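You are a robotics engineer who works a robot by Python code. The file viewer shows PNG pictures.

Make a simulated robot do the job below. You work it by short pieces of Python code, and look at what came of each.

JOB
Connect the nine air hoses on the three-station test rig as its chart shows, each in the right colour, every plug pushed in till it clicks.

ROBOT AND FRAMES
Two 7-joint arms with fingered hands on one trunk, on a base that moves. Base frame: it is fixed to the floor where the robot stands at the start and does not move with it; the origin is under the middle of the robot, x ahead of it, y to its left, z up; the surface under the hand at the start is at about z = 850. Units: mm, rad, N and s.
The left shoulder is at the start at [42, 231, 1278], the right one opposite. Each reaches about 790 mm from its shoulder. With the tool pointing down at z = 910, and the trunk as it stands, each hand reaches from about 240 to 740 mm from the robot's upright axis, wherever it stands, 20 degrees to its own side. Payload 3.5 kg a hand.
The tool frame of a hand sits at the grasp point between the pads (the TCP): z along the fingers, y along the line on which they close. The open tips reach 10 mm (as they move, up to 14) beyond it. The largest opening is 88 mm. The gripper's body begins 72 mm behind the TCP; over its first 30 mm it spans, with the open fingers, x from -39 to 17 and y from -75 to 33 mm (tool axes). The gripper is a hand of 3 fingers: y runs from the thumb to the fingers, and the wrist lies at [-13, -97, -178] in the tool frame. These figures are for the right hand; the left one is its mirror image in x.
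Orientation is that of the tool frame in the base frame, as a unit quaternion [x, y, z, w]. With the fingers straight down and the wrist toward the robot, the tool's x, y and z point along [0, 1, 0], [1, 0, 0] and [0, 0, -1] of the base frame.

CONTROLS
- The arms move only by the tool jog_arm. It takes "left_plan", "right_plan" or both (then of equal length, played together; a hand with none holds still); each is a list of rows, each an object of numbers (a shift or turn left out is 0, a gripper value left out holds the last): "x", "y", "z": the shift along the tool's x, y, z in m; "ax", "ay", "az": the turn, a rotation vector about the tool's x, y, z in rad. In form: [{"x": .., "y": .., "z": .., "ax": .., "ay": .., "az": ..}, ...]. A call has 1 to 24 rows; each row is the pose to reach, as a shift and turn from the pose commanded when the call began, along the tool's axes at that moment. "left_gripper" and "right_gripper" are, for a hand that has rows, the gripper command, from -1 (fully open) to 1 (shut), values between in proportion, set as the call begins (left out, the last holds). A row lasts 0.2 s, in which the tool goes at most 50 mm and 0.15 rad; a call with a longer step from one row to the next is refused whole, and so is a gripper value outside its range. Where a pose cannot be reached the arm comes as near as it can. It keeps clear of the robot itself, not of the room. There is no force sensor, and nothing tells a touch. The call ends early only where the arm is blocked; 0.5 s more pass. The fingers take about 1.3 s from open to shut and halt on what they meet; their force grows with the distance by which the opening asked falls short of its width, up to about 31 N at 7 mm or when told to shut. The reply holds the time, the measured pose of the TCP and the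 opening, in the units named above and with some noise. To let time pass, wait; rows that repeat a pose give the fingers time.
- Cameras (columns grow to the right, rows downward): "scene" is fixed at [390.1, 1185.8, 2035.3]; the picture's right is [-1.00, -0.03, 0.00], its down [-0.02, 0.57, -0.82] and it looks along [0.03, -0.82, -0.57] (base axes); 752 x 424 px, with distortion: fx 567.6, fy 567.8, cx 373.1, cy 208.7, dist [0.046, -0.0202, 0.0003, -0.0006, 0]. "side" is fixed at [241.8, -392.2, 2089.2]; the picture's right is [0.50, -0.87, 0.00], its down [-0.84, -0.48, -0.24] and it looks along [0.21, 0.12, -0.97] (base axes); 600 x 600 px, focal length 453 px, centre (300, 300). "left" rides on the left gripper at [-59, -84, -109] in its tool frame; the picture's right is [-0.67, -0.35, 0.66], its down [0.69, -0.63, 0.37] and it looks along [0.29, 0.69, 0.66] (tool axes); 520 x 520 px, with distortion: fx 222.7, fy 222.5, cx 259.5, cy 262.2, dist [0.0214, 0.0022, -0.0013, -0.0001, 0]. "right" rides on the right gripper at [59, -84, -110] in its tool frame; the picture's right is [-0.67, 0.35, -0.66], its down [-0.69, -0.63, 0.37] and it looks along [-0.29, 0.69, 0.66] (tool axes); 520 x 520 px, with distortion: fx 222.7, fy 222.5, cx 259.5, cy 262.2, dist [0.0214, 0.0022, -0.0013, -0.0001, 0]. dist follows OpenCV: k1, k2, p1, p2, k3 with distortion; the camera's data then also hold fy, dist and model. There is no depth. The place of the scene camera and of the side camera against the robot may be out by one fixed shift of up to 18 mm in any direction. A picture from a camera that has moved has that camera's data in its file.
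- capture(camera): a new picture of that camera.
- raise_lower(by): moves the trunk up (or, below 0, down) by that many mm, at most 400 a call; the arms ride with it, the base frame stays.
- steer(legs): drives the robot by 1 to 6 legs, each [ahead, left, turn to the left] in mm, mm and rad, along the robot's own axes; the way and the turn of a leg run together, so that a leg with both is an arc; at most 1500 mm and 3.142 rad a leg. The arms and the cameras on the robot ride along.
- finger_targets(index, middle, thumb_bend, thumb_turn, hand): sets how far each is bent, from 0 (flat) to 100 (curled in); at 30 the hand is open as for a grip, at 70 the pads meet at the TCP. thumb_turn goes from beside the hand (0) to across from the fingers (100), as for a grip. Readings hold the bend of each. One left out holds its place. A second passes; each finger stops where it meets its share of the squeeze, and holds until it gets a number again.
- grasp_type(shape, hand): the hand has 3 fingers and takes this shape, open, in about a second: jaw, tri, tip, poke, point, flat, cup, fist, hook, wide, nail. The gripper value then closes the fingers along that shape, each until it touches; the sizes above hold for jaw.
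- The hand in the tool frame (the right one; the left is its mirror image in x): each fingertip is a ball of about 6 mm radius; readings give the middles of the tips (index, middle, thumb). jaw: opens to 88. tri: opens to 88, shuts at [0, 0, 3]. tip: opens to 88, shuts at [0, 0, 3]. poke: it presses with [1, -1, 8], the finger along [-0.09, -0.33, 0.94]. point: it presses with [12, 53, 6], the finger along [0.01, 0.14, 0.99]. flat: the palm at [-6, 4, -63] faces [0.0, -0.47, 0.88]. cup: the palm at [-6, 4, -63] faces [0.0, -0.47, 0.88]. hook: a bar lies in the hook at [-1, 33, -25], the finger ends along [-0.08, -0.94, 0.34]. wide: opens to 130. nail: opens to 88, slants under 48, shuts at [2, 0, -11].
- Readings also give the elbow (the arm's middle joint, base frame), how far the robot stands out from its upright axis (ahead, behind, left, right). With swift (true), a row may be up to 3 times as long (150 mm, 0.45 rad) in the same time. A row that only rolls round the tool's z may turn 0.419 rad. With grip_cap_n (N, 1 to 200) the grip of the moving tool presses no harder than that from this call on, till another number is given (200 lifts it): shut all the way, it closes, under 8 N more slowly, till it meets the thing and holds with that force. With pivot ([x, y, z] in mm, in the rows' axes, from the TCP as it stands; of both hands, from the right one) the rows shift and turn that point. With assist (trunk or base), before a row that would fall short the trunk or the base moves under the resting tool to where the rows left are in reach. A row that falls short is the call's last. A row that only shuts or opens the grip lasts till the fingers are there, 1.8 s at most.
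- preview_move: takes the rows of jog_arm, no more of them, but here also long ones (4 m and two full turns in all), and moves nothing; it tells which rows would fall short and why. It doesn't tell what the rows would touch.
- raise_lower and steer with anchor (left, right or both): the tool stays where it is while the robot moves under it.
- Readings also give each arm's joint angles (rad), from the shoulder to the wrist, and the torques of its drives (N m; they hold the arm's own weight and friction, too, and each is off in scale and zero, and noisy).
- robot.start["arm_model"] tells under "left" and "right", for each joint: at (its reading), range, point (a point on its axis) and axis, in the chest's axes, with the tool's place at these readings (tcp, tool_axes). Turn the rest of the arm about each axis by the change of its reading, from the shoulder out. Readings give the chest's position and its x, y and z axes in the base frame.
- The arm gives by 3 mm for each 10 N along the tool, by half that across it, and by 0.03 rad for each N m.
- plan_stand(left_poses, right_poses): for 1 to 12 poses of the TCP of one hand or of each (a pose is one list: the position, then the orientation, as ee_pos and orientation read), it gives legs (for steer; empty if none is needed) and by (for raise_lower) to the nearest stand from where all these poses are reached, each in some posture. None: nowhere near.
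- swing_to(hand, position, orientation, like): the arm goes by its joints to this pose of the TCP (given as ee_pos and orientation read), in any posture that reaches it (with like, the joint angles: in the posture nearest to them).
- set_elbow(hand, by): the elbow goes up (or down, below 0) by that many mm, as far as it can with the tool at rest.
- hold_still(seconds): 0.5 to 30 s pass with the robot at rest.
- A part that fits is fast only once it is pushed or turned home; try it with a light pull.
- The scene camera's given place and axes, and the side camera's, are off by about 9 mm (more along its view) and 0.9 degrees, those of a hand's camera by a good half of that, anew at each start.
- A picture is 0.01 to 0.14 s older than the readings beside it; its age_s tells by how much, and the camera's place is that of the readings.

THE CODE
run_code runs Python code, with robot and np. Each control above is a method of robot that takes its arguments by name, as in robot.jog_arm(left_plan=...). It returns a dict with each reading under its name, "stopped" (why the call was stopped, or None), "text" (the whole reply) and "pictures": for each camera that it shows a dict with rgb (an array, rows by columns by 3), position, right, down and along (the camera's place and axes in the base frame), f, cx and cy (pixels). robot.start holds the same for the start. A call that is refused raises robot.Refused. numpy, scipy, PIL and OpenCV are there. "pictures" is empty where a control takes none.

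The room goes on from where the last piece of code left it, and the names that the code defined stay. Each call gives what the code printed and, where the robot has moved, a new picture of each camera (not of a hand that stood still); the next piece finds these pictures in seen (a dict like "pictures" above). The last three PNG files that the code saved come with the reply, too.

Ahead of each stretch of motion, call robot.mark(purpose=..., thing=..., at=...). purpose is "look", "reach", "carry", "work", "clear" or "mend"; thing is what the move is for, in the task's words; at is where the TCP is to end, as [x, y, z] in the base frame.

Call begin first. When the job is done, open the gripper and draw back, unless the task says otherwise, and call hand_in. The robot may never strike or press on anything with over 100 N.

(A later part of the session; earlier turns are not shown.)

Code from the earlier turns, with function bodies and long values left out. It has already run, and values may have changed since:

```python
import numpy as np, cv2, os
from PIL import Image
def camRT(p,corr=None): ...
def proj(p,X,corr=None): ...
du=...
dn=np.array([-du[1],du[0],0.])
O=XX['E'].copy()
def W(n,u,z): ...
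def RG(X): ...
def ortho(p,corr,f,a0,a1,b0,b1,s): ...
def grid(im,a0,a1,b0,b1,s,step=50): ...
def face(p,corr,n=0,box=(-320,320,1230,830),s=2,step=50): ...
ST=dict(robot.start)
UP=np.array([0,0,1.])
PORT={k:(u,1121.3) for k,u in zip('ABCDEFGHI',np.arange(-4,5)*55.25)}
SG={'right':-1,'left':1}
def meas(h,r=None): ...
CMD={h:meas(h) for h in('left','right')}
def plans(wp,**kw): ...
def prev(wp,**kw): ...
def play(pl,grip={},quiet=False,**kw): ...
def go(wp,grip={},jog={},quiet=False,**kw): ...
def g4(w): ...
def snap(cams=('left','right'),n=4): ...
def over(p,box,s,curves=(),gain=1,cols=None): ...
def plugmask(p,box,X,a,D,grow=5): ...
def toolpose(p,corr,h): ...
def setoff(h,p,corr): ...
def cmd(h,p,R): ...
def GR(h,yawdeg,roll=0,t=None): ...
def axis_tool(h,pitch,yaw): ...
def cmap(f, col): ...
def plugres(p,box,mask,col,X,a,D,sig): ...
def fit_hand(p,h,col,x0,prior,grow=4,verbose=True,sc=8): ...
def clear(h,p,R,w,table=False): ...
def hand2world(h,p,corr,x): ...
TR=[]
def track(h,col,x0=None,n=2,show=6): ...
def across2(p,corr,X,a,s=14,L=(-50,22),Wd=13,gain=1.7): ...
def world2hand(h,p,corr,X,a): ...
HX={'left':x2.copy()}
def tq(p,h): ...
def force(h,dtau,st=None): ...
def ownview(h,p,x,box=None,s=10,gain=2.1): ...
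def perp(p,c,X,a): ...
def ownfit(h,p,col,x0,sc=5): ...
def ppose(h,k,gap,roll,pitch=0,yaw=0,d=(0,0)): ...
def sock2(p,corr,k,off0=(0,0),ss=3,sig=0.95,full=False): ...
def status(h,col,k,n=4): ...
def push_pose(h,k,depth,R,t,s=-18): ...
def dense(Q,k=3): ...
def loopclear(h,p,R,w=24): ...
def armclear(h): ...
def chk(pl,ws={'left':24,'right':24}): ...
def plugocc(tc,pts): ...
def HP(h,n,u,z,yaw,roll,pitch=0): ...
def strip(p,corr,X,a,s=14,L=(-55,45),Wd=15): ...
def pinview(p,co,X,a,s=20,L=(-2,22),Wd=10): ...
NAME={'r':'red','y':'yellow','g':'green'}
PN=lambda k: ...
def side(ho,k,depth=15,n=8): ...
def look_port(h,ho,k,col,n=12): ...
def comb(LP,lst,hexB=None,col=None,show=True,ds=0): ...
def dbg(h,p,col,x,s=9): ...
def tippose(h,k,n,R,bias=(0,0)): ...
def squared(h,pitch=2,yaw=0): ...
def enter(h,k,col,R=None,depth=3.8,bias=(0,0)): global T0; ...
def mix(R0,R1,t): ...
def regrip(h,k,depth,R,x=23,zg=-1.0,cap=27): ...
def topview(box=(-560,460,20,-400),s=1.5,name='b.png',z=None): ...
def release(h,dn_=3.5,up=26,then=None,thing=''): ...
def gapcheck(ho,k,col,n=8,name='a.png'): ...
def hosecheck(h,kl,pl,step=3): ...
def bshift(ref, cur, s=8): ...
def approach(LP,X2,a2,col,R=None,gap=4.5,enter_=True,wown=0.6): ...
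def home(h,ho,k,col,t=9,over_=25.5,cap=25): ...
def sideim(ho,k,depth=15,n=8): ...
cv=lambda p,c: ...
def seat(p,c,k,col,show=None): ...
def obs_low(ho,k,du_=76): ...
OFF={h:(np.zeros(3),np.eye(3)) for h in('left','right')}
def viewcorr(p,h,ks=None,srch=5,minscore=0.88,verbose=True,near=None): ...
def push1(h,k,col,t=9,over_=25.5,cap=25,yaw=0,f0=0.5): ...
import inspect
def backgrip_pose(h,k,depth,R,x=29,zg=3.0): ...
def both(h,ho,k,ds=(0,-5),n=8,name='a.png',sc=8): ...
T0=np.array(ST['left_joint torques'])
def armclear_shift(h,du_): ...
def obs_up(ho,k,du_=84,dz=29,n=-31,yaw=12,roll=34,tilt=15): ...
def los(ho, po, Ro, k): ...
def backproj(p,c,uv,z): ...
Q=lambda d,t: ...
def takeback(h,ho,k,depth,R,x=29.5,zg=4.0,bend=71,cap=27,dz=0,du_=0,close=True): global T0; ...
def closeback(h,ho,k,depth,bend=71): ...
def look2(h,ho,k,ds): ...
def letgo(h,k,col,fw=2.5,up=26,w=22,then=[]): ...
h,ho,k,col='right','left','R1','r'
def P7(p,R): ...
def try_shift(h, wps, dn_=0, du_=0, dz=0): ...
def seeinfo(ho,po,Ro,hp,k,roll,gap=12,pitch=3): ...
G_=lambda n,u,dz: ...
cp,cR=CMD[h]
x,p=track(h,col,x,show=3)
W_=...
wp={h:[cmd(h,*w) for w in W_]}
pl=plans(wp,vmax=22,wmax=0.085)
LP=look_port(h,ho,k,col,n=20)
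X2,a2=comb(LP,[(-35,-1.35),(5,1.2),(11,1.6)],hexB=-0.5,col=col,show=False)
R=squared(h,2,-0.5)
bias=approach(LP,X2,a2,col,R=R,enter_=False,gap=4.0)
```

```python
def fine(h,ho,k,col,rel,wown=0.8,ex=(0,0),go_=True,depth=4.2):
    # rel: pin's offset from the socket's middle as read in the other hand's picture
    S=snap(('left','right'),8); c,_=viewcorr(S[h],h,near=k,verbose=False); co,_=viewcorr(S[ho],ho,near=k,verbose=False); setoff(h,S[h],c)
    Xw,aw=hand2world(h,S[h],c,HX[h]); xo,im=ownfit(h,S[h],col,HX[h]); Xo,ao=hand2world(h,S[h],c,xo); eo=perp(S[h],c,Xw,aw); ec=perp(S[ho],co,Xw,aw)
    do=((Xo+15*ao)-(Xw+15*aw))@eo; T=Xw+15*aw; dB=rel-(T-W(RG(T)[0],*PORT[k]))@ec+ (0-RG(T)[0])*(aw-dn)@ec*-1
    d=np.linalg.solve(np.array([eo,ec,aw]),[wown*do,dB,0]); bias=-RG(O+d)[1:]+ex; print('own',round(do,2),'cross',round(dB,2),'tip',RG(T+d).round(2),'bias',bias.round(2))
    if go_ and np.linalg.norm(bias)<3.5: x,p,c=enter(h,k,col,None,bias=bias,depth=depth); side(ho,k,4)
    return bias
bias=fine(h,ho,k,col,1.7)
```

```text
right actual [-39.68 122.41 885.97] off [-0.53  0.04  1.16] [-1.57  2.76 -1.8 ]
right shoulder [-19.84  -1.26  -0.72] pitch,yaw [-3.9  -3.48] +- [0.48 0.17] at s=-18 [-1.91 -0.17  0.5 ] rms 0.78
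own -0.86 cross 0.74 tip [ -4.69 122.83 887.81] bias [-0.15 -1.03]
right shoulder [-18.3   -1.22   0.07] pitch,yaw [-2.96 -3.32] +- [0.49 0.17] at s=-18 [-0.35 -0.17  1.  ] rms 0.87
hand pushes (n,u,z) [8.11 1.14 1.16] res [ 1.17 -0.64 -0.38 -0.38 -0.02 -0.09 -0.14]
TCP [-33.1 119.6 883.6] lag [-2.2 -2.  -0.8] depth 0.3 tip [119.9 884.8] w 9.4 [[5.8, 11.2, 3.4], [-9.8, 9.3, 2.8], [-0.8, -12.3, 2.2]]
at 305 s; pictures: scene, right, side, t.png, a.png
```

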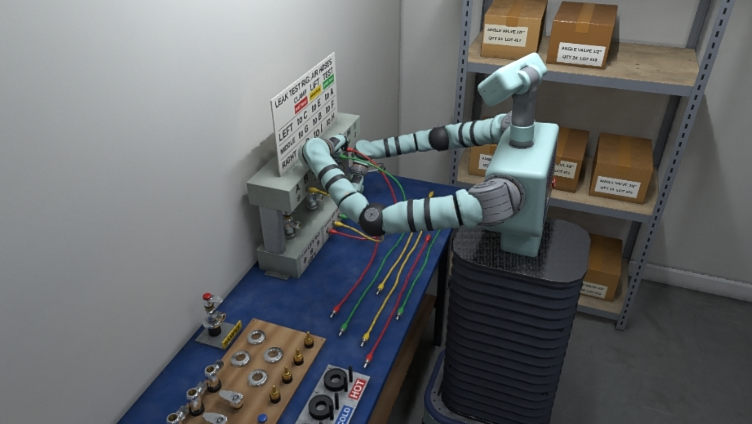

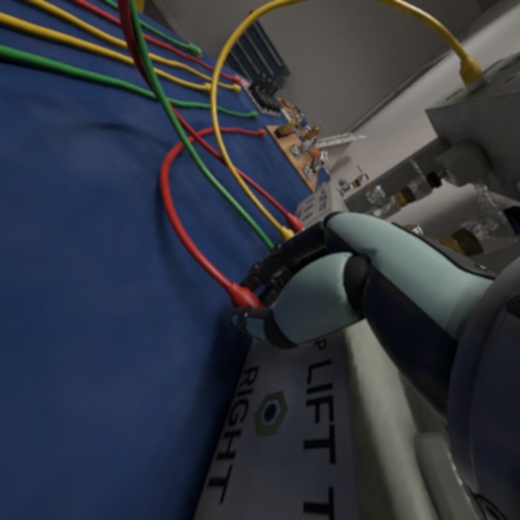

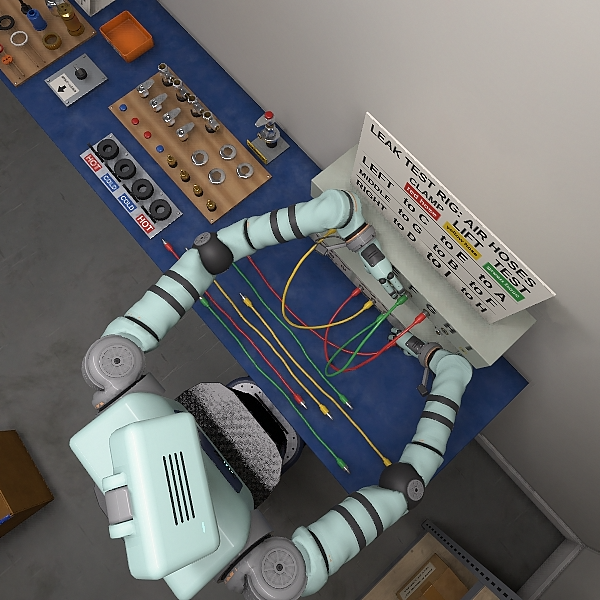

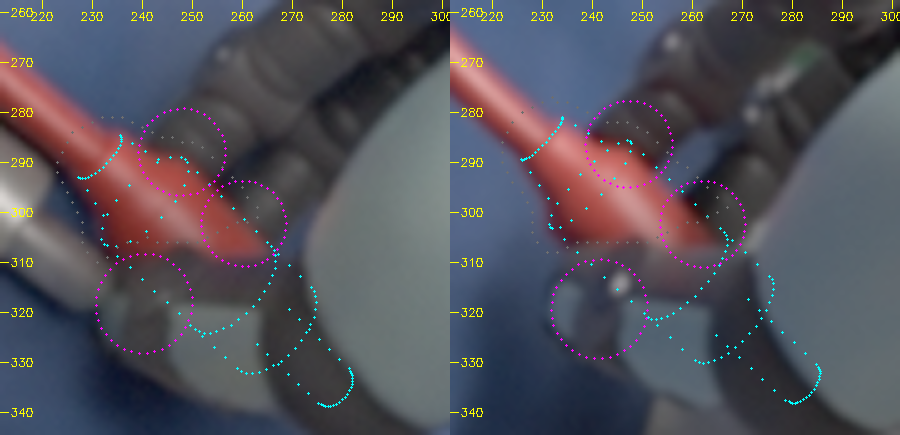

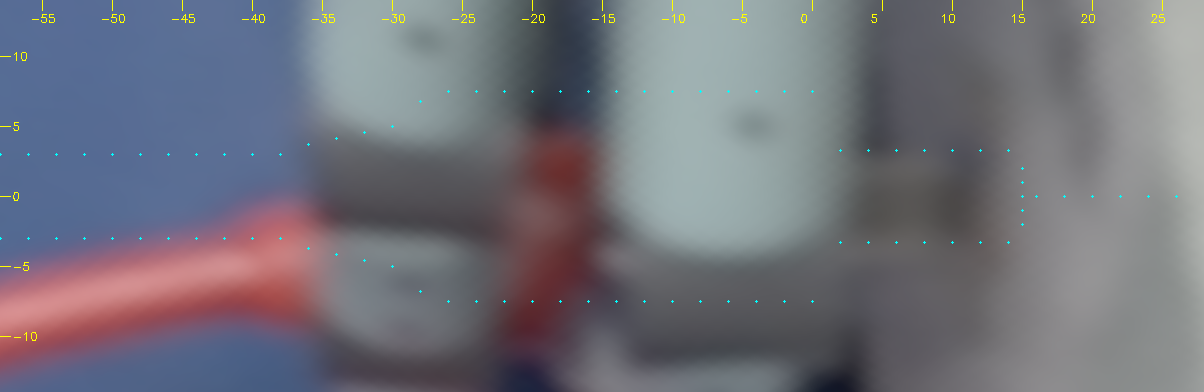

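```python
S=snap(('left','right'),24); co,oo=viewcorr(S[ho],ho,near=k); c,o_=viewcorr(S[h],h,near=k)
print({kk:(v['off'].round(2),round(v['score'],2)) for kk,v in oo.items()},{kk:(v['off'].round(2),round(v['score'],2)) for kk,v in o_.items()})
def enh(im,lo=1,hi=99):
    l=im.mean(2,keepdims=True); a,b=np.percentile(l,[lo,hi]); return np.clip((l-a)/(b-a)*235+10+(im-l)*4,0,255).astype(np.uint8)
im=strip(S[ho],co,W(-15,*PORT[k]),dn,20,(4,26),14); A=grid(enh(im),4,26,14,-14,20,2)
q=proj(S[h],W(-10,*PORT[k])[None],c)[0].round().astype(int)
pts=[proj(S[h],np.array([W(0,PORT[kk][0]+r_*np.cos(t),PORT[kk][1]+r_*np.sin(t)) for t in np.linspace(0,6.28,30) for r_ in(4,)]),c) for kk in('R1','R2')]
B=over(S[h],(q[0]-50,q[1]-40,q[0]+50,q[1]+110),4,pts,1.8,[(0,255,255)]*2)
Image.fromarray(np.hstack([A[:560],B[:560]])).save('a.png')
```

```text
left sock {'E': 0.97, 'I': 0.99} shift [0.47 0.02 0.08] [-0.86  1.14  0.56] res 0.4
right sock {'C': 0.94, 'L3': 0.93, 'R2': 0.97} shift [-0.14  0.1  -0.44] [-0.52  0.15  0.88] res 0.4
{'E': (array([ 0.7 , -0.33]), 0.97), 'I': (array([1.96, 0.25]), 0.99)} {'C': (array([-1.27,  0.93]), 0.94), 'L3': (array([-1.52,  0.45]), 0.93), 'R2': (array([-0.08,  0.64]), 0.97)}
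at 305 s; pictures: a.png
```

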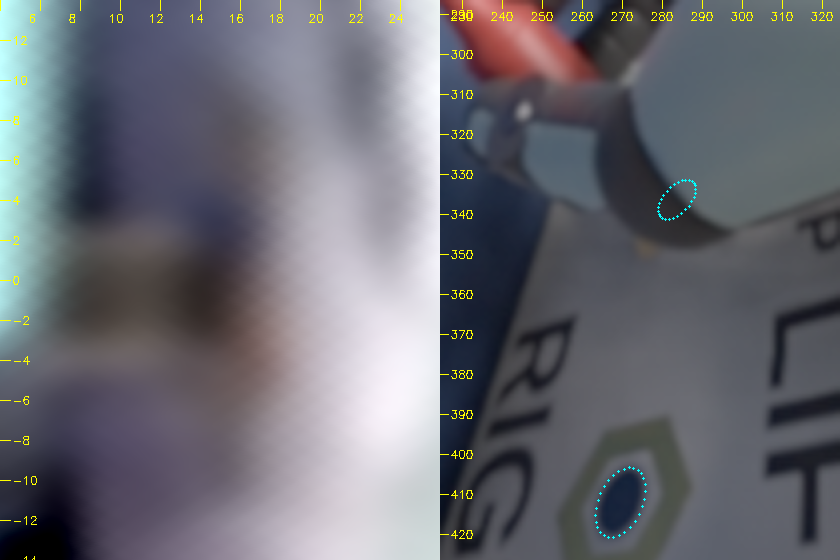

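```python
def relook(h,ho,k,col,n=12):
    S=snap(('left','right'),n); c,_=viewcorr(S[h],h,near=k,verbose=False); co,oo=viewcorr(S[ho],ho,near=k,verbose=False); setoff(h,S[h],c)
    xo,im=ownfit(h,S[h],col,HX[h]); HX[h][:3]+=(xo[0]-HX[h][0])*SG[h]*axis_tool(h,*HX[h][3:])*0.7
    Xw,aw=hand2world(h,S[h],c,HX[h]); Xo,ao=hand2world(h,S[h],c,xo); eo=perp(S[h],c,Xw,aw); ec=perp(S[ho],co,Xw,aw); T=Xw+15*aw; P0=W(RG(T)[0],*PORT[k])
    print('model tip',RG(T).round(2),'model cross',((T-P0)@ec).round(2),'own-fit offset',((Xo+15*ao-P0)@eo).round(2),'e_own',RG(O+eo).round(2),'e_cross',RG(O+ec).round(2),list(oo))
    A=across2(S[ho],co,Xw,aw,s=12,L=(-50,30),Wd=14); B=grid(enh(strip(S[ho],co,Xw,aw,16,(2,26),12.5)),2,26,12.5,-12.5,16,2); B2=pinview(S[ho],co,Xw,aw,s=16,L=(2,26),Wd=12.5)
    H=B.shape[0]; A=np.pad(A,((0,max(0,H-A.shape[0])),(0,0),(0,0)))[:H]
    Image.fromarray(np.hstack([A,B,B2[:H]])).save('b.png')
cp,cR=CMD[h]
robot.mark(purpose='mend',thing='red hose plug: aim again at port '+PN(k),at=[float(v) for v in cp-6*dn])
play({h:[(cp-3.5*dn,cR),(cp-6*dn+0.4*du+1.5*UP,cR)]},quiet=True)
relook(h,ho,k,col); force(h,np.array(ST[h+'_joint torques'])-T0)
```

```text
right actual [-37.69 122.07 885.42] off [-1.39  0.12  0.6 ] [-2.17  3.41 -2.87]
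right shoulder [-20.29  -1.24  -1.2 ] pitch,yaw [-7.54 -3.54] +- [0.5  0.17] at s=-18 [-2.48 -0.13  1.16] rms 0.81
model tip [ -2.46 122.38 886.26] model cross 0.27 own-fit offset -1.45 e_own [ 0.02  0.65 -0.76] e_cross [-0.03  0.8   0.61] ['E', 'I', 'R1']
hand pushes (n,u,z) [-1.04  0.57  1.59] res [ 0.6  -0.57 -0.08 -0.49  0.02 -0.08 -0.13]
at 306 s; pictures: scene, right, side, b.png
```

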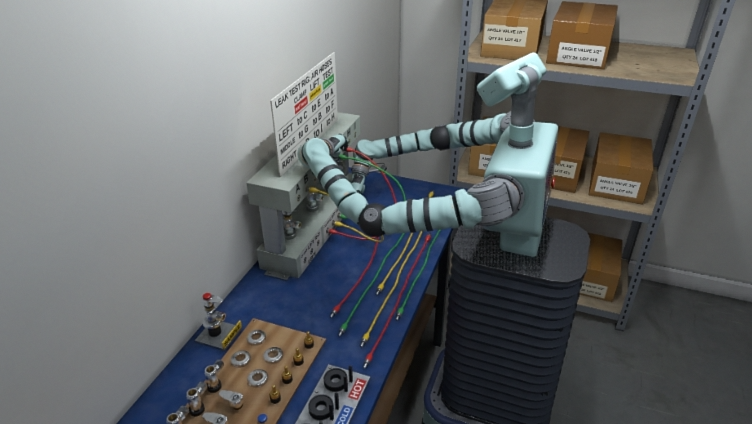

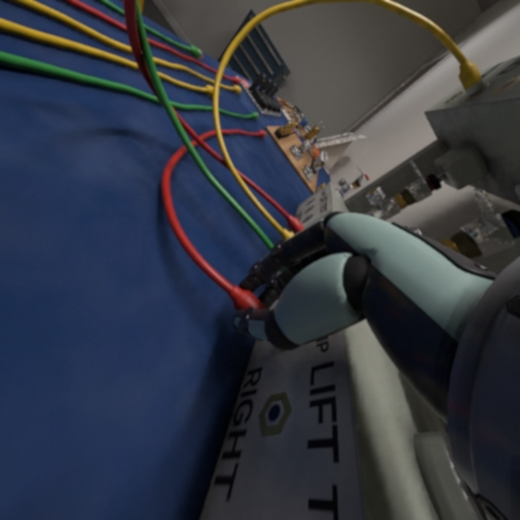

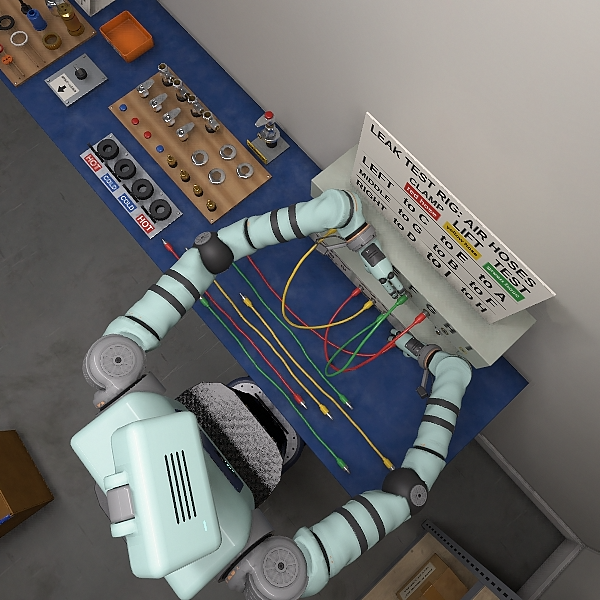

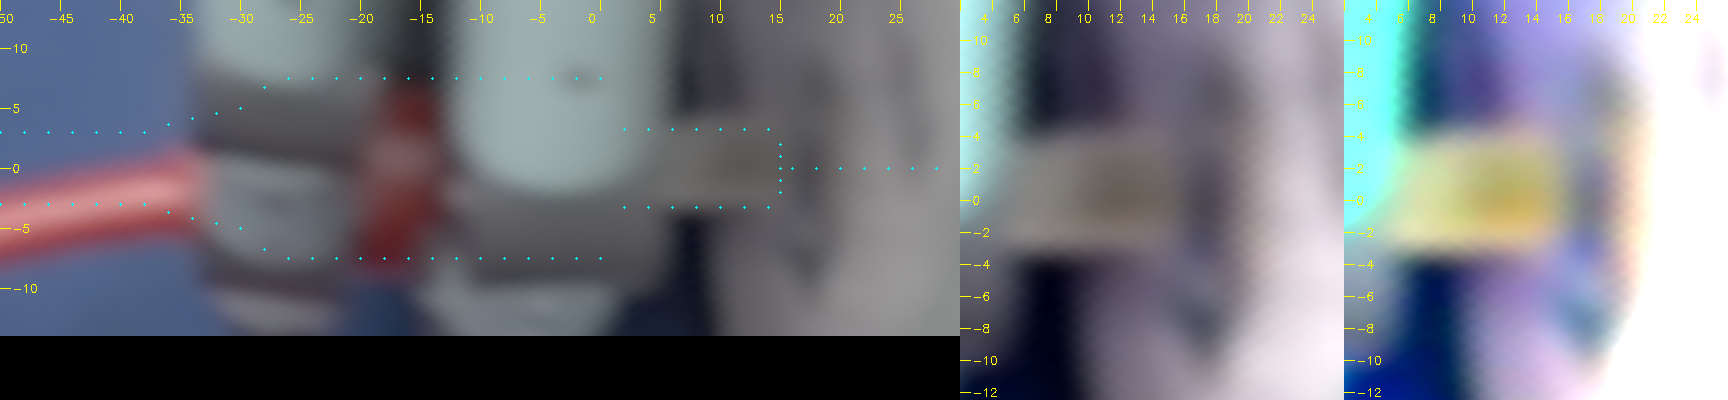

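```python
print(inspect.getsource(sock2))
p,c=LP['S'][h],LP['c']
def face(p,c,k,s=16,w=16):
    u,z=PORT[k]; im=ortho(p,c,lambda A,B:W(0*A,u+A,z+B),-w,w,w,-w,s); return grid(im,-w,w,w,-w,s,4)
Image.fromarray(np.hstack([enh(face(p,c,'R1')),enh(face(p,c,'R2'))])).save('a.png')
```

```text
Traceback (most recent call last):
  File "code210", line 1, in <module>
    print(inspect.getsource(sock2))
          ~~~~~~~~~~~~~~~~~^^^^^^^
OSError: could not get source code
at 306 s; pictures: none, as the robot has not moved
```

```python
p,c=LP['S'][h],LP['c']
def face(p,c,k,s=16,w=16):
    u,z=PORT[k]; im=ortho(p,c,lambda A,B:W(0*A,u+A,z+B),-w,w,w,-w,s); return grid(np.clip(im.astype(float)*2.2,0,255).astype(np.uint8),-w,w,w,-w,s,4)
Image.fromarray(np.hstack([face(p,c,'R1'),face(p,c,'R2')])).save('a.png')
```

```text
at 306 s; pictures: a.png
```

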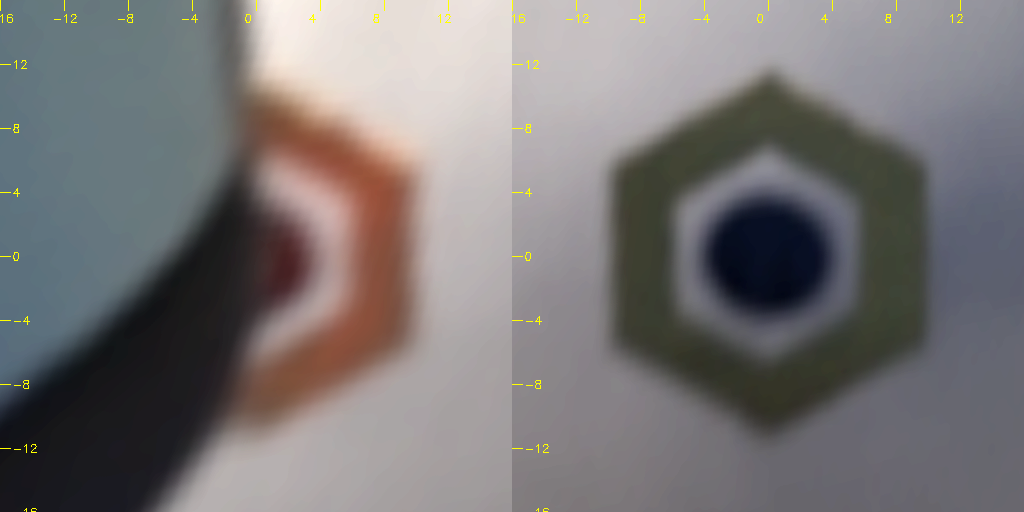

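```python
def straight(h,ho,k,col,d,corr=(0,0),depth=4):
    global T0
    T0=np.array(ST[h+'_joint torques']); cp,cR=CMD[h]; l=corr[0]*du+corr[1]*UP
    robot.mark(purpose='work',thing=NAME[col]+' hose plug into port '+PN(k),at=[float(v) for v in meas(h)[0]+(d+11)*dn])
    N=int(np.ceil(d/2.2)); play({h:[(cp+l*min(1,(i+1)/1.5)+d*t*dn,cR) for i,t in enumerate(np.r_[0.5,np.arange(1,N+1)+0.3]/(N+0.3))]},quiet=True)
    r=status(h,col,k); side(ho,k,depth); return r
x,p,c=straight(h,ho,k,col,6.5,(-0.3,-0.4))
```

```text
right shoulder [-19.38  -1.19  -2.86] pitch,yaw [-11.93  -3.35] +- [0.55 0.17] at s=-18 [-1.8  -0.14  0.86] rms 0.79
hand pushes (n,u,z) [ 4.41  0.06 -1.55] res [ 0.37  0.15 -0.35  0.2  -0.03  0.03  0.09]
TCP [-31.6 121.  884.4] lag [-0.4 -0.8 -0.6] depth 3.4 tip [122.4 890.8] w 10.3 [[6.1, 10.7, 2.7], [-9.1, 9.9, 3.2], [-1.4, -11.7, 1.7]]
at 307 s; pictures: scene, right, side, t.png, a.png
```

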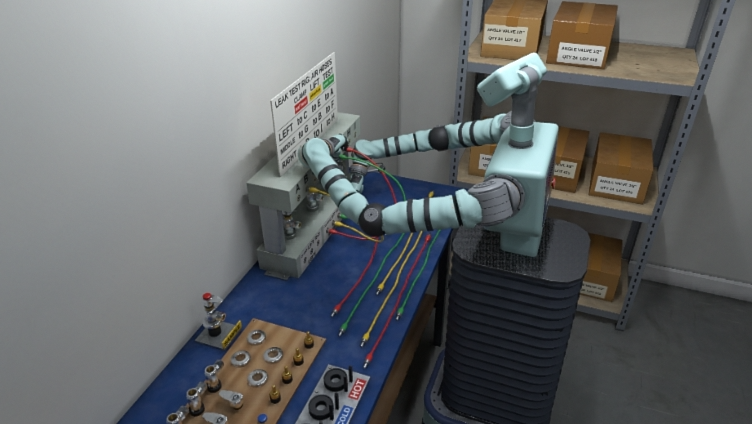

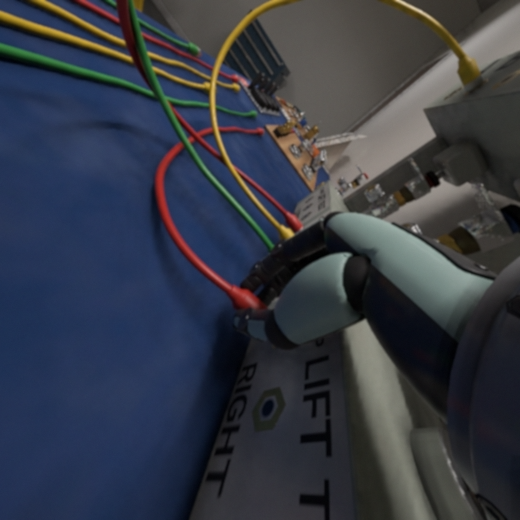

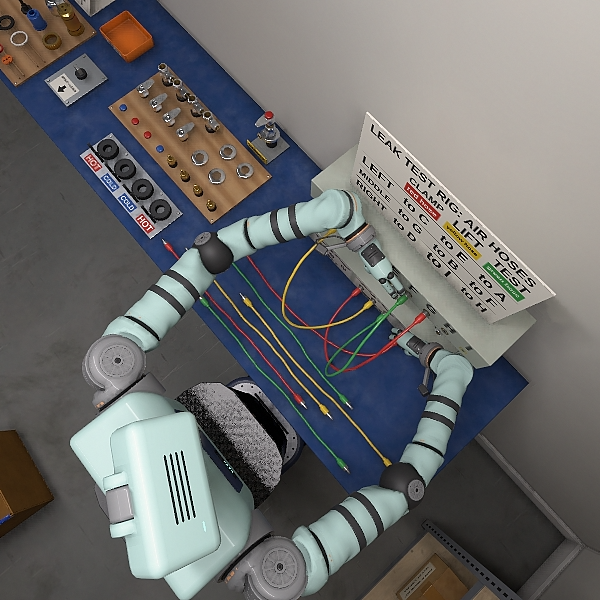

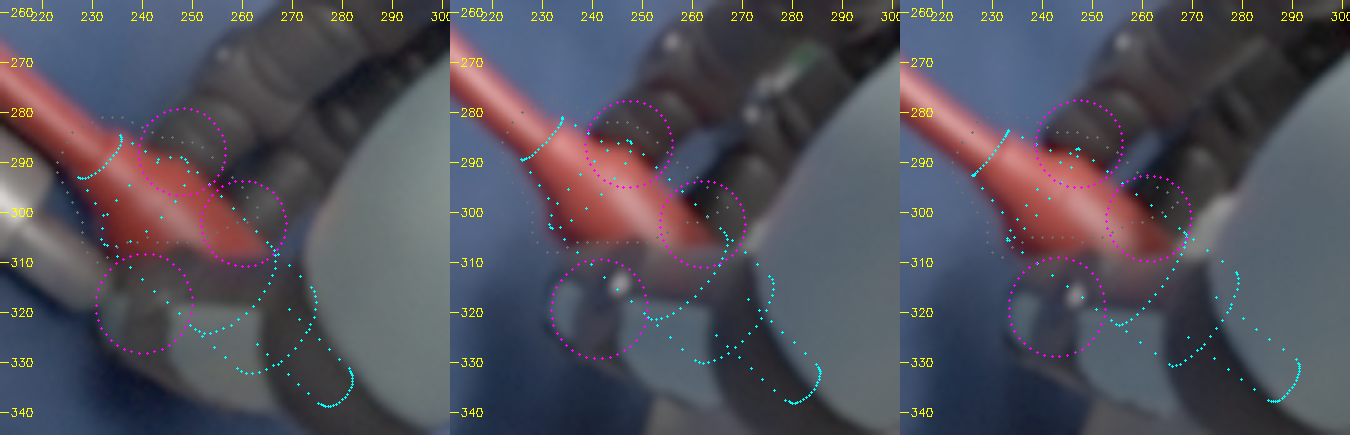

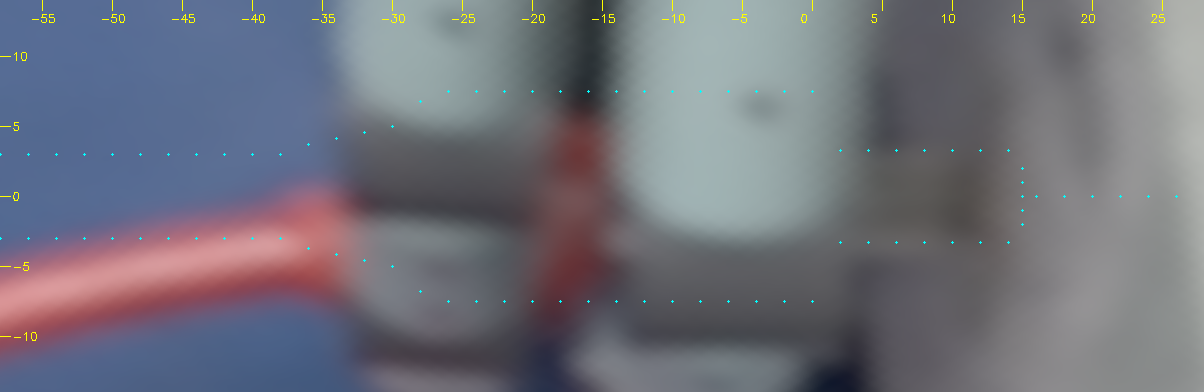

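```python
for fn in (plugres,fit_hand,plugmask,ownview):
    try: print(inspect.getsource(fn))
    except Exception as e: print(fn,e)
S=snap(('left','right'),24); c,_=viewcorr(S[h],h,near=k); co,_=viewcorr(S[ho],ho,near=k); SAVE_R1=(S,c,co)
xo,im=ownfit(h,S[h],col,HX[h]); Xo,ao=hand2world(h,S[h],c,xo)
Q=Xo-27*ao; T=W(RG(Xo+15*ao)[0],*PORT[k]); at=(T-Q)/np.linalg.norm(T-Q); print(RG(Q),np.degrees(RG(O+at)[1:]))
ims=[]
for X_,a_ in((Xo,ao),(Q+27*at,at)):
    A=strip(S[h],c,X_,a_,24,(-48,0),12); cur=A.copy()
    for s_ in np.arange(-48,0,1.5):
        r_=3 if s_<-36 else np.interp(s_,[-36,-30,-27.2],[3.7,5,7.5])
        for sg in(1,-1): cv2.circle(cur,(int((s_+48)*24),int((12-sg*r_)*24)),2,(0,255,255),-1)
    ims.append(grid(cur,-48,0,12,-12,24,5))
Image.fromarray(np.vstack(ims)).save('a.png')
```

```text
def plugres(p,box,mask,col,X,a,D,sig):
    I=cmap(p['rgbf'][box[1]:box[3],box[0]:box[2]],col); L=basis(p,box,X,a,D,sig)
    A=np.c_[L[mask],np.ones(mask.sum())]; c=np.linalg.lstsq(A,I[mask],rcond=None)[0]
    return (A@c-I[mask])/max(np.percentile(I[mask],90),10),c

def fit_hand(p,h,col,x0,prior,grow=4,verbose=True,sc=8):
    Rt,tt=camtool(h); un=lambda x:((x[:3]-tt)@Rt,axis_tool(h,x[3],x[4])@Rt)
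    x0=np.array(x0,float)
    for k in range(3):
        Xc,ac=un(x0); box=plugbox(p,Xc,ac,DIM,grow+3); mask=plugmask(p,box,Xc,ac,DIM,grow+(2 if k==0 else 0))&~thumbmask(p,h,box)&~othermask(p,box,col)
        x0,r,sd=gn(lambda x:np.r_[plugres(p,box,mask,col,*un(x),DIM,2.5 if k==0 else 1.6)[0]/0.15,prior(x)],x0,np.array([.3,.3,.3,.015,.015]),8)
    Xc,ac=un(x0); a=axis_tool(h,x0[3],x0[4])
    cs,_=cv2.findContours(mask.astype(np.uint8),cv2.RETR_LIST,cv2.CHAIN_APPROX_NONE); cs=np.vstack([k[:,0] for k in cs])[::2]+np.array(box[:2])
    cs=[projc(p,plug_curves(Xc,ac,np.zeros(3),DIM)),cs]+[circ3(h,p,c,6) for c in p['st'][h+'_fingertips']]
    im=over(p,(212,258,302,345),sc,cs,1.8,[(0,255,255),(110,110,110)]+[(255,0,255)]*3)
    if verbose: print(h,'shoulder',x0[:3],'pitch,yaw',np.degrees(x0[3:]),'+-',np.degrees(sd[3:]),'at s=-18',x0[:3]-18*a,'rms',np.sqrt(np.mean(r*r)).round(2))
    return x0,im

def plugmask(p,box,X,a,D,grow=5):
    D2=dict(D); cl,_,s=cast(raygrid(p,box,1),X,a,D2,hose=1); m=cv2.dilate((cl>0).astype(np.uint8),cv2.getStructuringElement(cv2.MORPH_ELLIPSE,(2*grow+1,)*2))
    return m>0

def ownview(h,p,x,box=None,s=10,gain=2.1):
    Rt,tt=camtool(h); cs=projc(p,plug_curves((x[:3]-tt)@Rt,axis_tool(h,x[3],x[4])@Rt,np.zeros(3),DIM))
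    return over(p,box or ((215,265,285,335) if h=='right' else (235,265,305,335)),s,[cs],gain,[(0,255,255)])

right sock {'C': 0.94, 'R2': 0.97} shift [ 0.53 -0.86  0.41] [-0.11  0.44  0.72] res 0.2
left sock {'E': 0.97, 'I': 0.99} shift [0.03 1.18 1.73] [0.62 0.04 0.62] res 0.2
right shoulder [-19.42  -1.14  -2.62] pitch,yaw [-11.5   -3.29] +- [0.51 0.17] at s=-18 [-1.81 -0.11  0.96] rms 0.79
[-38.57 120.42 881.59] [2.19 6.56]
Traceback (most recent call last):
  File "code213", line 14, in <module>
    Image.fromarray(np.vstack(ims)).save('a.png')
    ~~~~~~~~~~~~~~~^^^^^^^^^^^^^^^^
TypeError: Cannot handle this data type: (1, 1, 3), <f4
at 307 s; pictures: none, as the robot has not moved
```

```python
ims=[]
for X_,a_ in((Xo,ao),(Q+27*at,at)):
    A=strip(S[h],c,X_,a_,18,(-48,0),12); A=np.clip(A*2.0,0,255).astype(np.uint8); C_=cmap(strip(S[h],c,X_,a_,18,(-48,0),12),col); C_=np.repeat(np.clip(C_/np.percentile(C_,98)*255,0,255)[...,None],3,2).astype(np.uint8); row=[]
    for cur in(A.copy(),C_.copy()):
        for s_ in np.arange(-48,0,1.5):
            r_=3 if s_<-36 else np.interp(s_,[-36,-30,-27.2],[3.7,5,7.5])
            for sg in(1,-1): cv2.circle(cur,(int((s_+48)*18),int((12-sg*r_)*18)),2,(0,255,255),-1)
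        row.append(grid(cur,-48,0,12,-12,18,5))
    ims.append(np.hstack(row))
Image.fromarray(np.vstack(ims)).save('a.png')
```

```text
at 307 s; pictures: a.png
```

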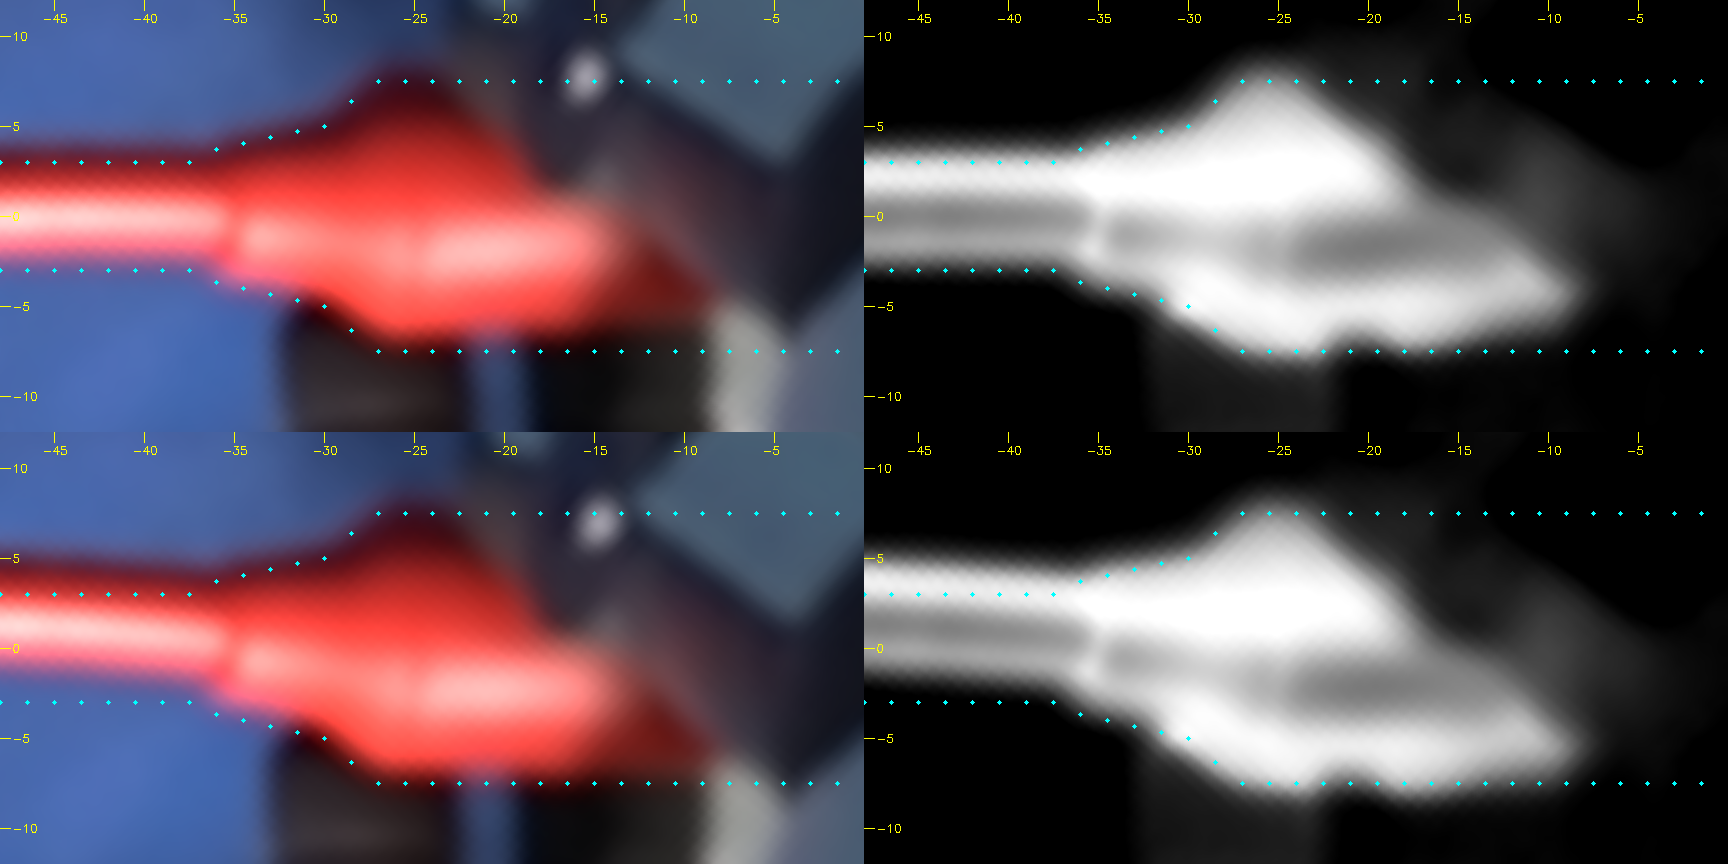

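```python
def lin(im,col):
    r,g,b=im[...,0],im[...,1],im[...,2]
    return {'r':r-g,'g':g-r,'y':r-b}[col]
def flank(p,c,X,a,col,sgn=None,S_=(-25.5,-10.5),verbose=True):
    # the plug's straight edge on the fingers' side, in the hand's own picture
    s=10; im=strip(p,c,X,a,s,(S_[0],S_[1]+0.01),12); Bs=12-np.arange(im.shape[0])/s; ss=S_[0]+np.arange(im.shape[1])/s
    R,t=camRT(p,c); e=np.cross(a,t-X); e/=np.linalg.norm(e); Ry=toolpose(p,c,p['cam'])[1][:,1]; sg=np.sign(e@Ry)
    out={}
    for nm,I in(('chroma',lin(im,col)),('main',im[...,1] if col=='g' else im[...,0])):
        D=np.gradient(I,axis=0)*sg; E=[];Wt=[]
        for j in range(0,len(ss),5):
            b0=7.0*sg
            for it in range(4):
                w=np.exp(-0.5*((Bs-b0)/1.3)**2)*np.maximum(D[:,j],0); b0=(w@Bs)/(w.sum()+1e-9)
            E.append((ss[j],b0*sg)); Wt.append(w.sum())
        E=np.array(E); Wt=np.array(Wt); w=np.minimum(Wt/np.percentile(Wt,80),0.5)
        k_=np.polyfit(E[:,0]+18,E[:,1],1,w=w); res=E[:,1]-np.polyval(k_,E[:,0]+18); out[nm]=(k_,E)
        if verbose: print(nm,'slope deg (toward fingers)',np.degrees(k_[0]).round(1),'r at -18',k_[1].round(2),'rms',res.std().round(2),E[::3,1].round(1),Wt[::6].round())
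    return out,e*sg
print('own-fit pose'); flank(S[h],c,Xo,ao,col); print('true pose'); flank(S[h],c,Q+27*at,at,col)
print('look 1, combined pose'); flank(LP['S'][h],LP['c'],X2,a2,col);
```

```text
own-fit pose
chroma slope deg (toward fingers) -3.4 r at -18 6.43 rms 0.07 [6.7 6.8 6.7 6.5 6.5 6.5 6.4 6.2 6.1 6.  5.9] [84. 77. 81. 63. 38. 30.]
main slope deg (toward fingers) -2.8 r at -18 6.17 rms 0.1 [6.5 6.4 6.4 6.3 6.2 6.3 6.1 5.8 5.9 6.  6. ] [117. 111.  96.  92.  48.  28.]
true pose
chroma slope deg (toward fingers) 0.4 r at -18 7.04 rms 0.06 [6.9 7.  7.  7.  7.1 7.2 7.1 7.  7.  7.  7.1] [83. 79. 79. 61. 37. 30.]
main slope deg (toward fingers) 0.8 r at -18 6.75 rms 0.14 [6.6 6.7 6.7 6.7 6.8 6.9 6.8 6.5 6.7 7.1 7.2] [117. 105. 100.  90.  47.  27.]
look 1, combined pose
chroma slope deg (toward fingers) -3.7 r at -18 6.04 rms 0.17 [6.6 6.5 6.3 6.1 6.  6.  5.9 5.8 5.8 5.9 6.1] [85. 70. 43. 33. 27.  9.]
main slope deg (toward fingers) -2.4 r at -18 5.72 rms 0.21 [6.4 6.2 5.9 5.5 5.6 5.7 5.7 5.7 5.8 5.7 5.7] [118. 104.  62.  42.  27.  20.]
at 307 s; pictures: none, as the robot has not moved
```

```python
def edges(p,c,X,a,col,verbose=True,ret_im=False):
    # offsets (toward the fingers) of the plug's axis in the hand's own picture, from linear colour edges
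    s=10; L=(-40,-6); im=strip(p,c,X,a,s,L,12); Bs=12-np.arange(im.shape[0])/s
    R,t=camRT(p,c); e=np.cross(a,t-X); e/=np.linalg.norm(e); sg=np.sign(e@toolpose(p,c,p['cam'])[1][:,1]); Bs=Bs*sg
    D=np.gradient(lin(im,col),axis=0)*sg
    def edge(s_,b0,side):
        d=D[:,int((s_-L[0])*s)-2:int((s_-L[0])*s)+3].mean(1)*side
        for it in range(6):
            w=np.exp(-0.5*((Bs-b0)/1.4)**2)*np.maximum(d,0); b0=(w@Bs)/(w.sum()+1e-9)
        return b0,w.sum()
    rel=np.array([(s_,*edge(s_,4.2,1),*edge(s_,-4.2,-1)) for s_ in np.arange(-35,-30.9,1)]); fl=np.array([(s_,*edge(s_,7.2,1)) for s_ in np.arange(-24.5,-10.4,1)])
    wf=np.minimum(fl[:,2]/np.percentile(fl[:,2],80),0.45)/0.45
    kf=np.polyfit(fl[:,0],fl[:,1]-7.4,1,w=wf)
    ss=np.r_[rel[:,0],fl[:,0]]; bb=np.r_[(rel[:,1]+rel[:,3])/2,fl[:,1]-7.4]; ka=np.polyfit(ss,bb,1,w=np.r_[np.ones(len(rel))*0.8,wf])
    if verbose: print('relief mid',bb[:5].round(2),'half',((rel[:,1]-rel[:,3])/2).round(1),'flank',bb[5:].round(2),'w',wf.round(1)); print('  flank only: slope',np.degrees(kf[0]).round(1),'tip',np.polyval(kf,15).round(2),'| all: slope',np.degrees(ka[0]).round(1),'at -20',np.polyval(ka,-20).round(2),'tip',np.polyval(ka,15).round(2),'(toward fingers)')
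    k_=0.35*kf+0.65*ka
    if ret_im:
        cur=np.clip(im*2.0,0,255).astype(np.uint8).copy()
        for s_,b in[*rel[:,[0,1]],*rel[:,[0,3]],*fl[:,:2]]: cv2.circle(cur,(int((s_-L[0])*s),int((12-b*sg)*s)),2,(0,255,255),-1)
        return k_,e*sg,cv2.resize(cur,None,fx=1.6,fy=1.6)
    return k_,e*sg
print('true pose'); _,_,i1=edges(S[h],c,Q+27*at,at,col,ret_im=True)
print('look 1'); _,_,i2=edges(LP['S'][h],LP['c'],X2,a2,col,ret_im=True)
Image.fromarray(np.hstack([i1,i2])).save('a.png')
```

```text
true pose
relief mid [-0.4  -0.34 -0.28 -0.15  0.07] half [3.5 3.7 3.8 4.  4.2] flank [-0.42 -0.38 -0.41 -0.43 -0.39 -0.32 -0.26 -0.22 -0.26 -0.35 -0.4  -0.38 -0.36 -0.35 -0.3 ] w [1.  1.  1.  1.  1.  1.  1.  1.  1.  1.  1.  1.  1.  0.9 0.8]
  flank only: slope 0.3 tip -0.18 | all: slope -0.2 at -20 -0.33 tip -0.46 (toward fingers)
look 1
relief mid [0.04 0.06 0.06 0.08 0.18] half [3.6 3.8 4.  4.1 4.4] flank [-0.81 -0.91 -1.08 -1.25 -1.36 -1.37 -1.38 -1.44 -1.54 -1.6  -1.62 -1.61 -1.55 -1.43 -1.29] w [1.  1.  1.  1.  1.  1.  1.  1.  1.  1.  1.  0.9 0.8 0.6 0.3]
  flank only: slope -3.4 tip -3.33 | all: slope -5.0 at -20 -1.18 tip -4.23 (toward fingers)
at 307 s; pictures: a.png
```

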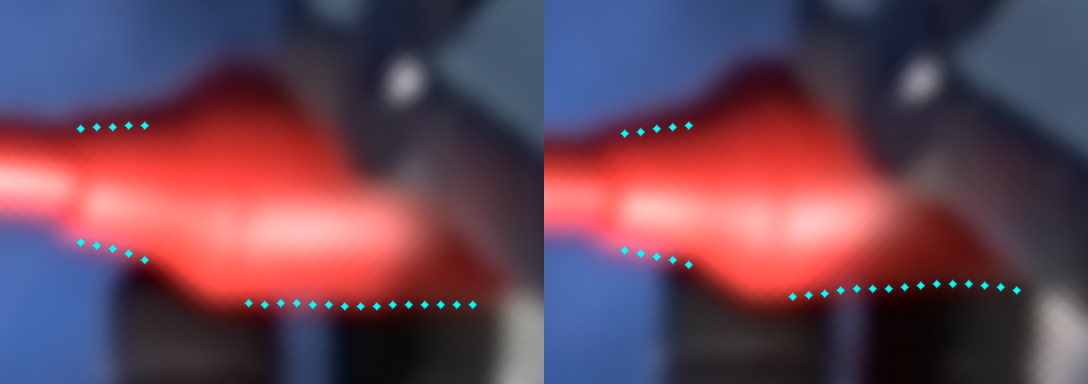

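```python
HX[h]=world2hand(h,S[h],c,Q+27*at,at); setoff(h,S[h],c); print(HX[h])
R=OFF[h][1]@CMD[h][1]; Qp=lambda d,t,dz:(lambda w:cmd(h,w[0]+dz*UP,w[1]))(push_pose(h,k,d,R,t))
print(clear(h,*push_pose(h,k,11,R,5),9)[:3], RG(O+Qp(5,2,-1.5)[0]-CMD[h][0]))
go({h:[Qp(5,2,-1.7),Qp(8,4,-0.6),Qp(12,5,-0.3)]},vmax=3,wmax=0.03,quiet=True)
a_=(OFF[h][1]@CMD[h][1]).T@dn; q18=HX[h][:3]-18*axis_tool(h,*HX[h][3:]); HX[h]=np.r_[q18+18*a_,np.arctan2(a_[2],SG[h]*a_[0]),np.arcsin(a_[1])]
x,p,c=status(h,col,k); side(ho,k,10)
```

```text
right actual [-31.61 121.   884.4 ] off [-1.81 -0.64 -0.03] [ 0.41  3.57 -0.56]
[-19.78  -1.57  -0.04  -0.1   -0.07]
[(8.8, 'base', 'f'), (16.7, 'beam', 'w'), (27.8, 'colR', 'w')] [1.58 1.23 2.13]
right shoulder [-18.15  -1.26   0.9 ] pitch,yaw [ 0.07 -3.31] +- [0.43 0.17] at s=-18 [-0.18 -0.22  0.88] rms 0.89
hand pushes (n,u,z) [10.89  1.76 -0.14] res [-0.47  0.49  0.19  0.83 -0.1   0.05  0.07]
TCP [-24.4 121.7 887.6] lag [-1.3 -0.5 -0. ] depth 8.9 tip [122.4 889.8] w 9.8 [[5.9, 10.0, 3.3], [-9.1, 10.2, 4.7], [-0.5, -11.5, 2.2]]
at 309 s; pictures: scene, right, side, t.png, a.png
```

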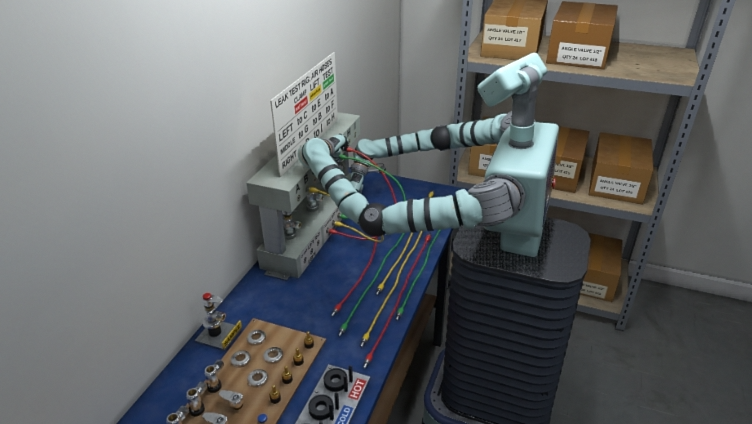

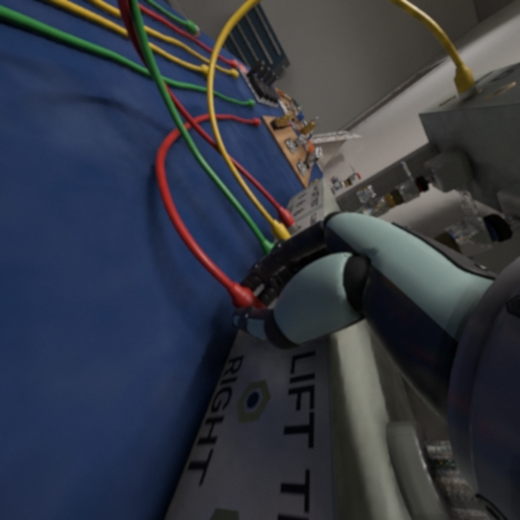

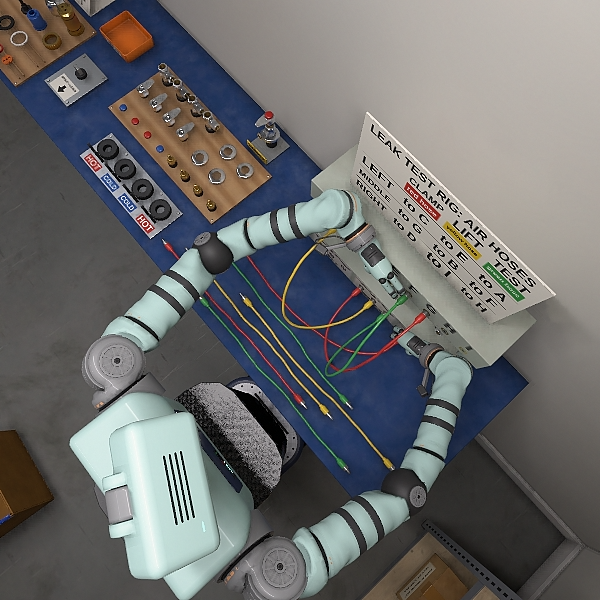

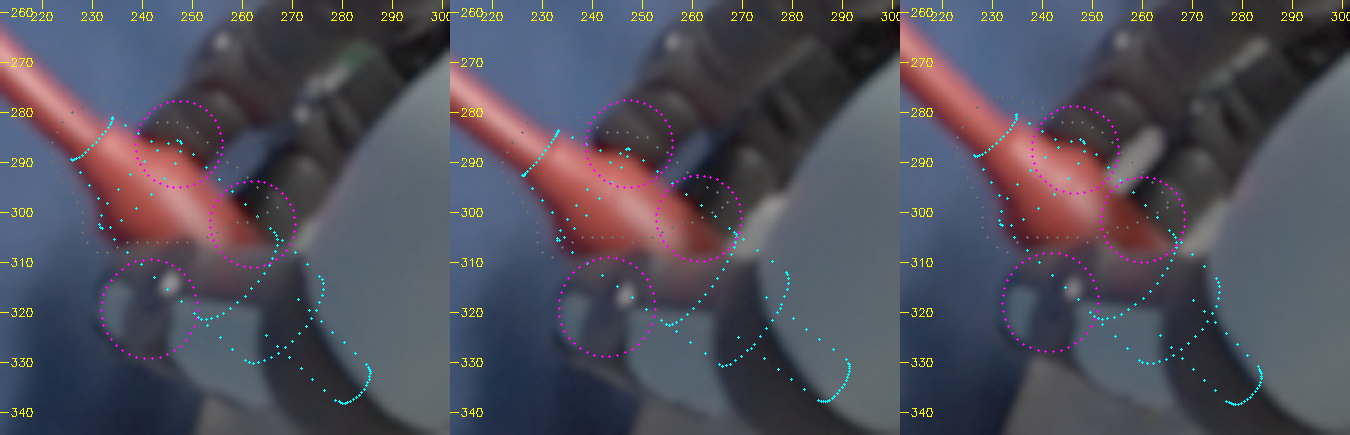

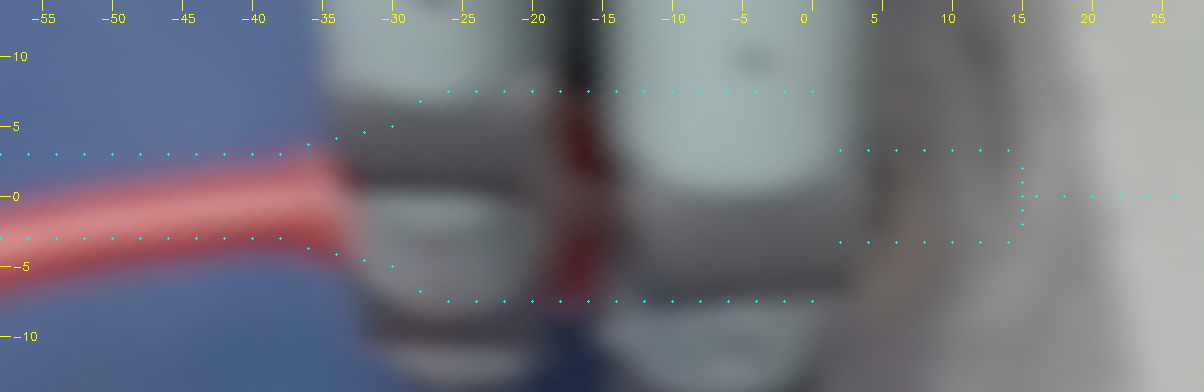

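```python
takeback(h,ho,k,9.0,GR(h,0,12,10),dz=-0.5)
```

```text
shift [-12.9   0.2   0.1] turn 5.3 [(9.7, 'base', 'f'), (26.7, 'beam', 'w'), (42.1, 'spout170', 'w')]
open at [-35.1 123.9 889.9] wanted [-36.  122.4 887.7]
hand pushes (n,u,z) [ 1.01 -0.78 -2.16] res [ 0.15  0.07 -0.14  0.    0.01  0.   -0.03]
[[6.3, 8.0, 3.7], [-8.5, 16.0, 3.1], [1.1, -6.6, 2.3]] [66.0, 61.0, 70.0, 100.0] 311.5
TCP [-35.8 123.9 890.9] lag [0.2 1.5 3.2] pinch [-38.9 122.5 887.6] port [122.  886.3]
at 312 s; pictures: scene, right, side, b.png, a.png
```

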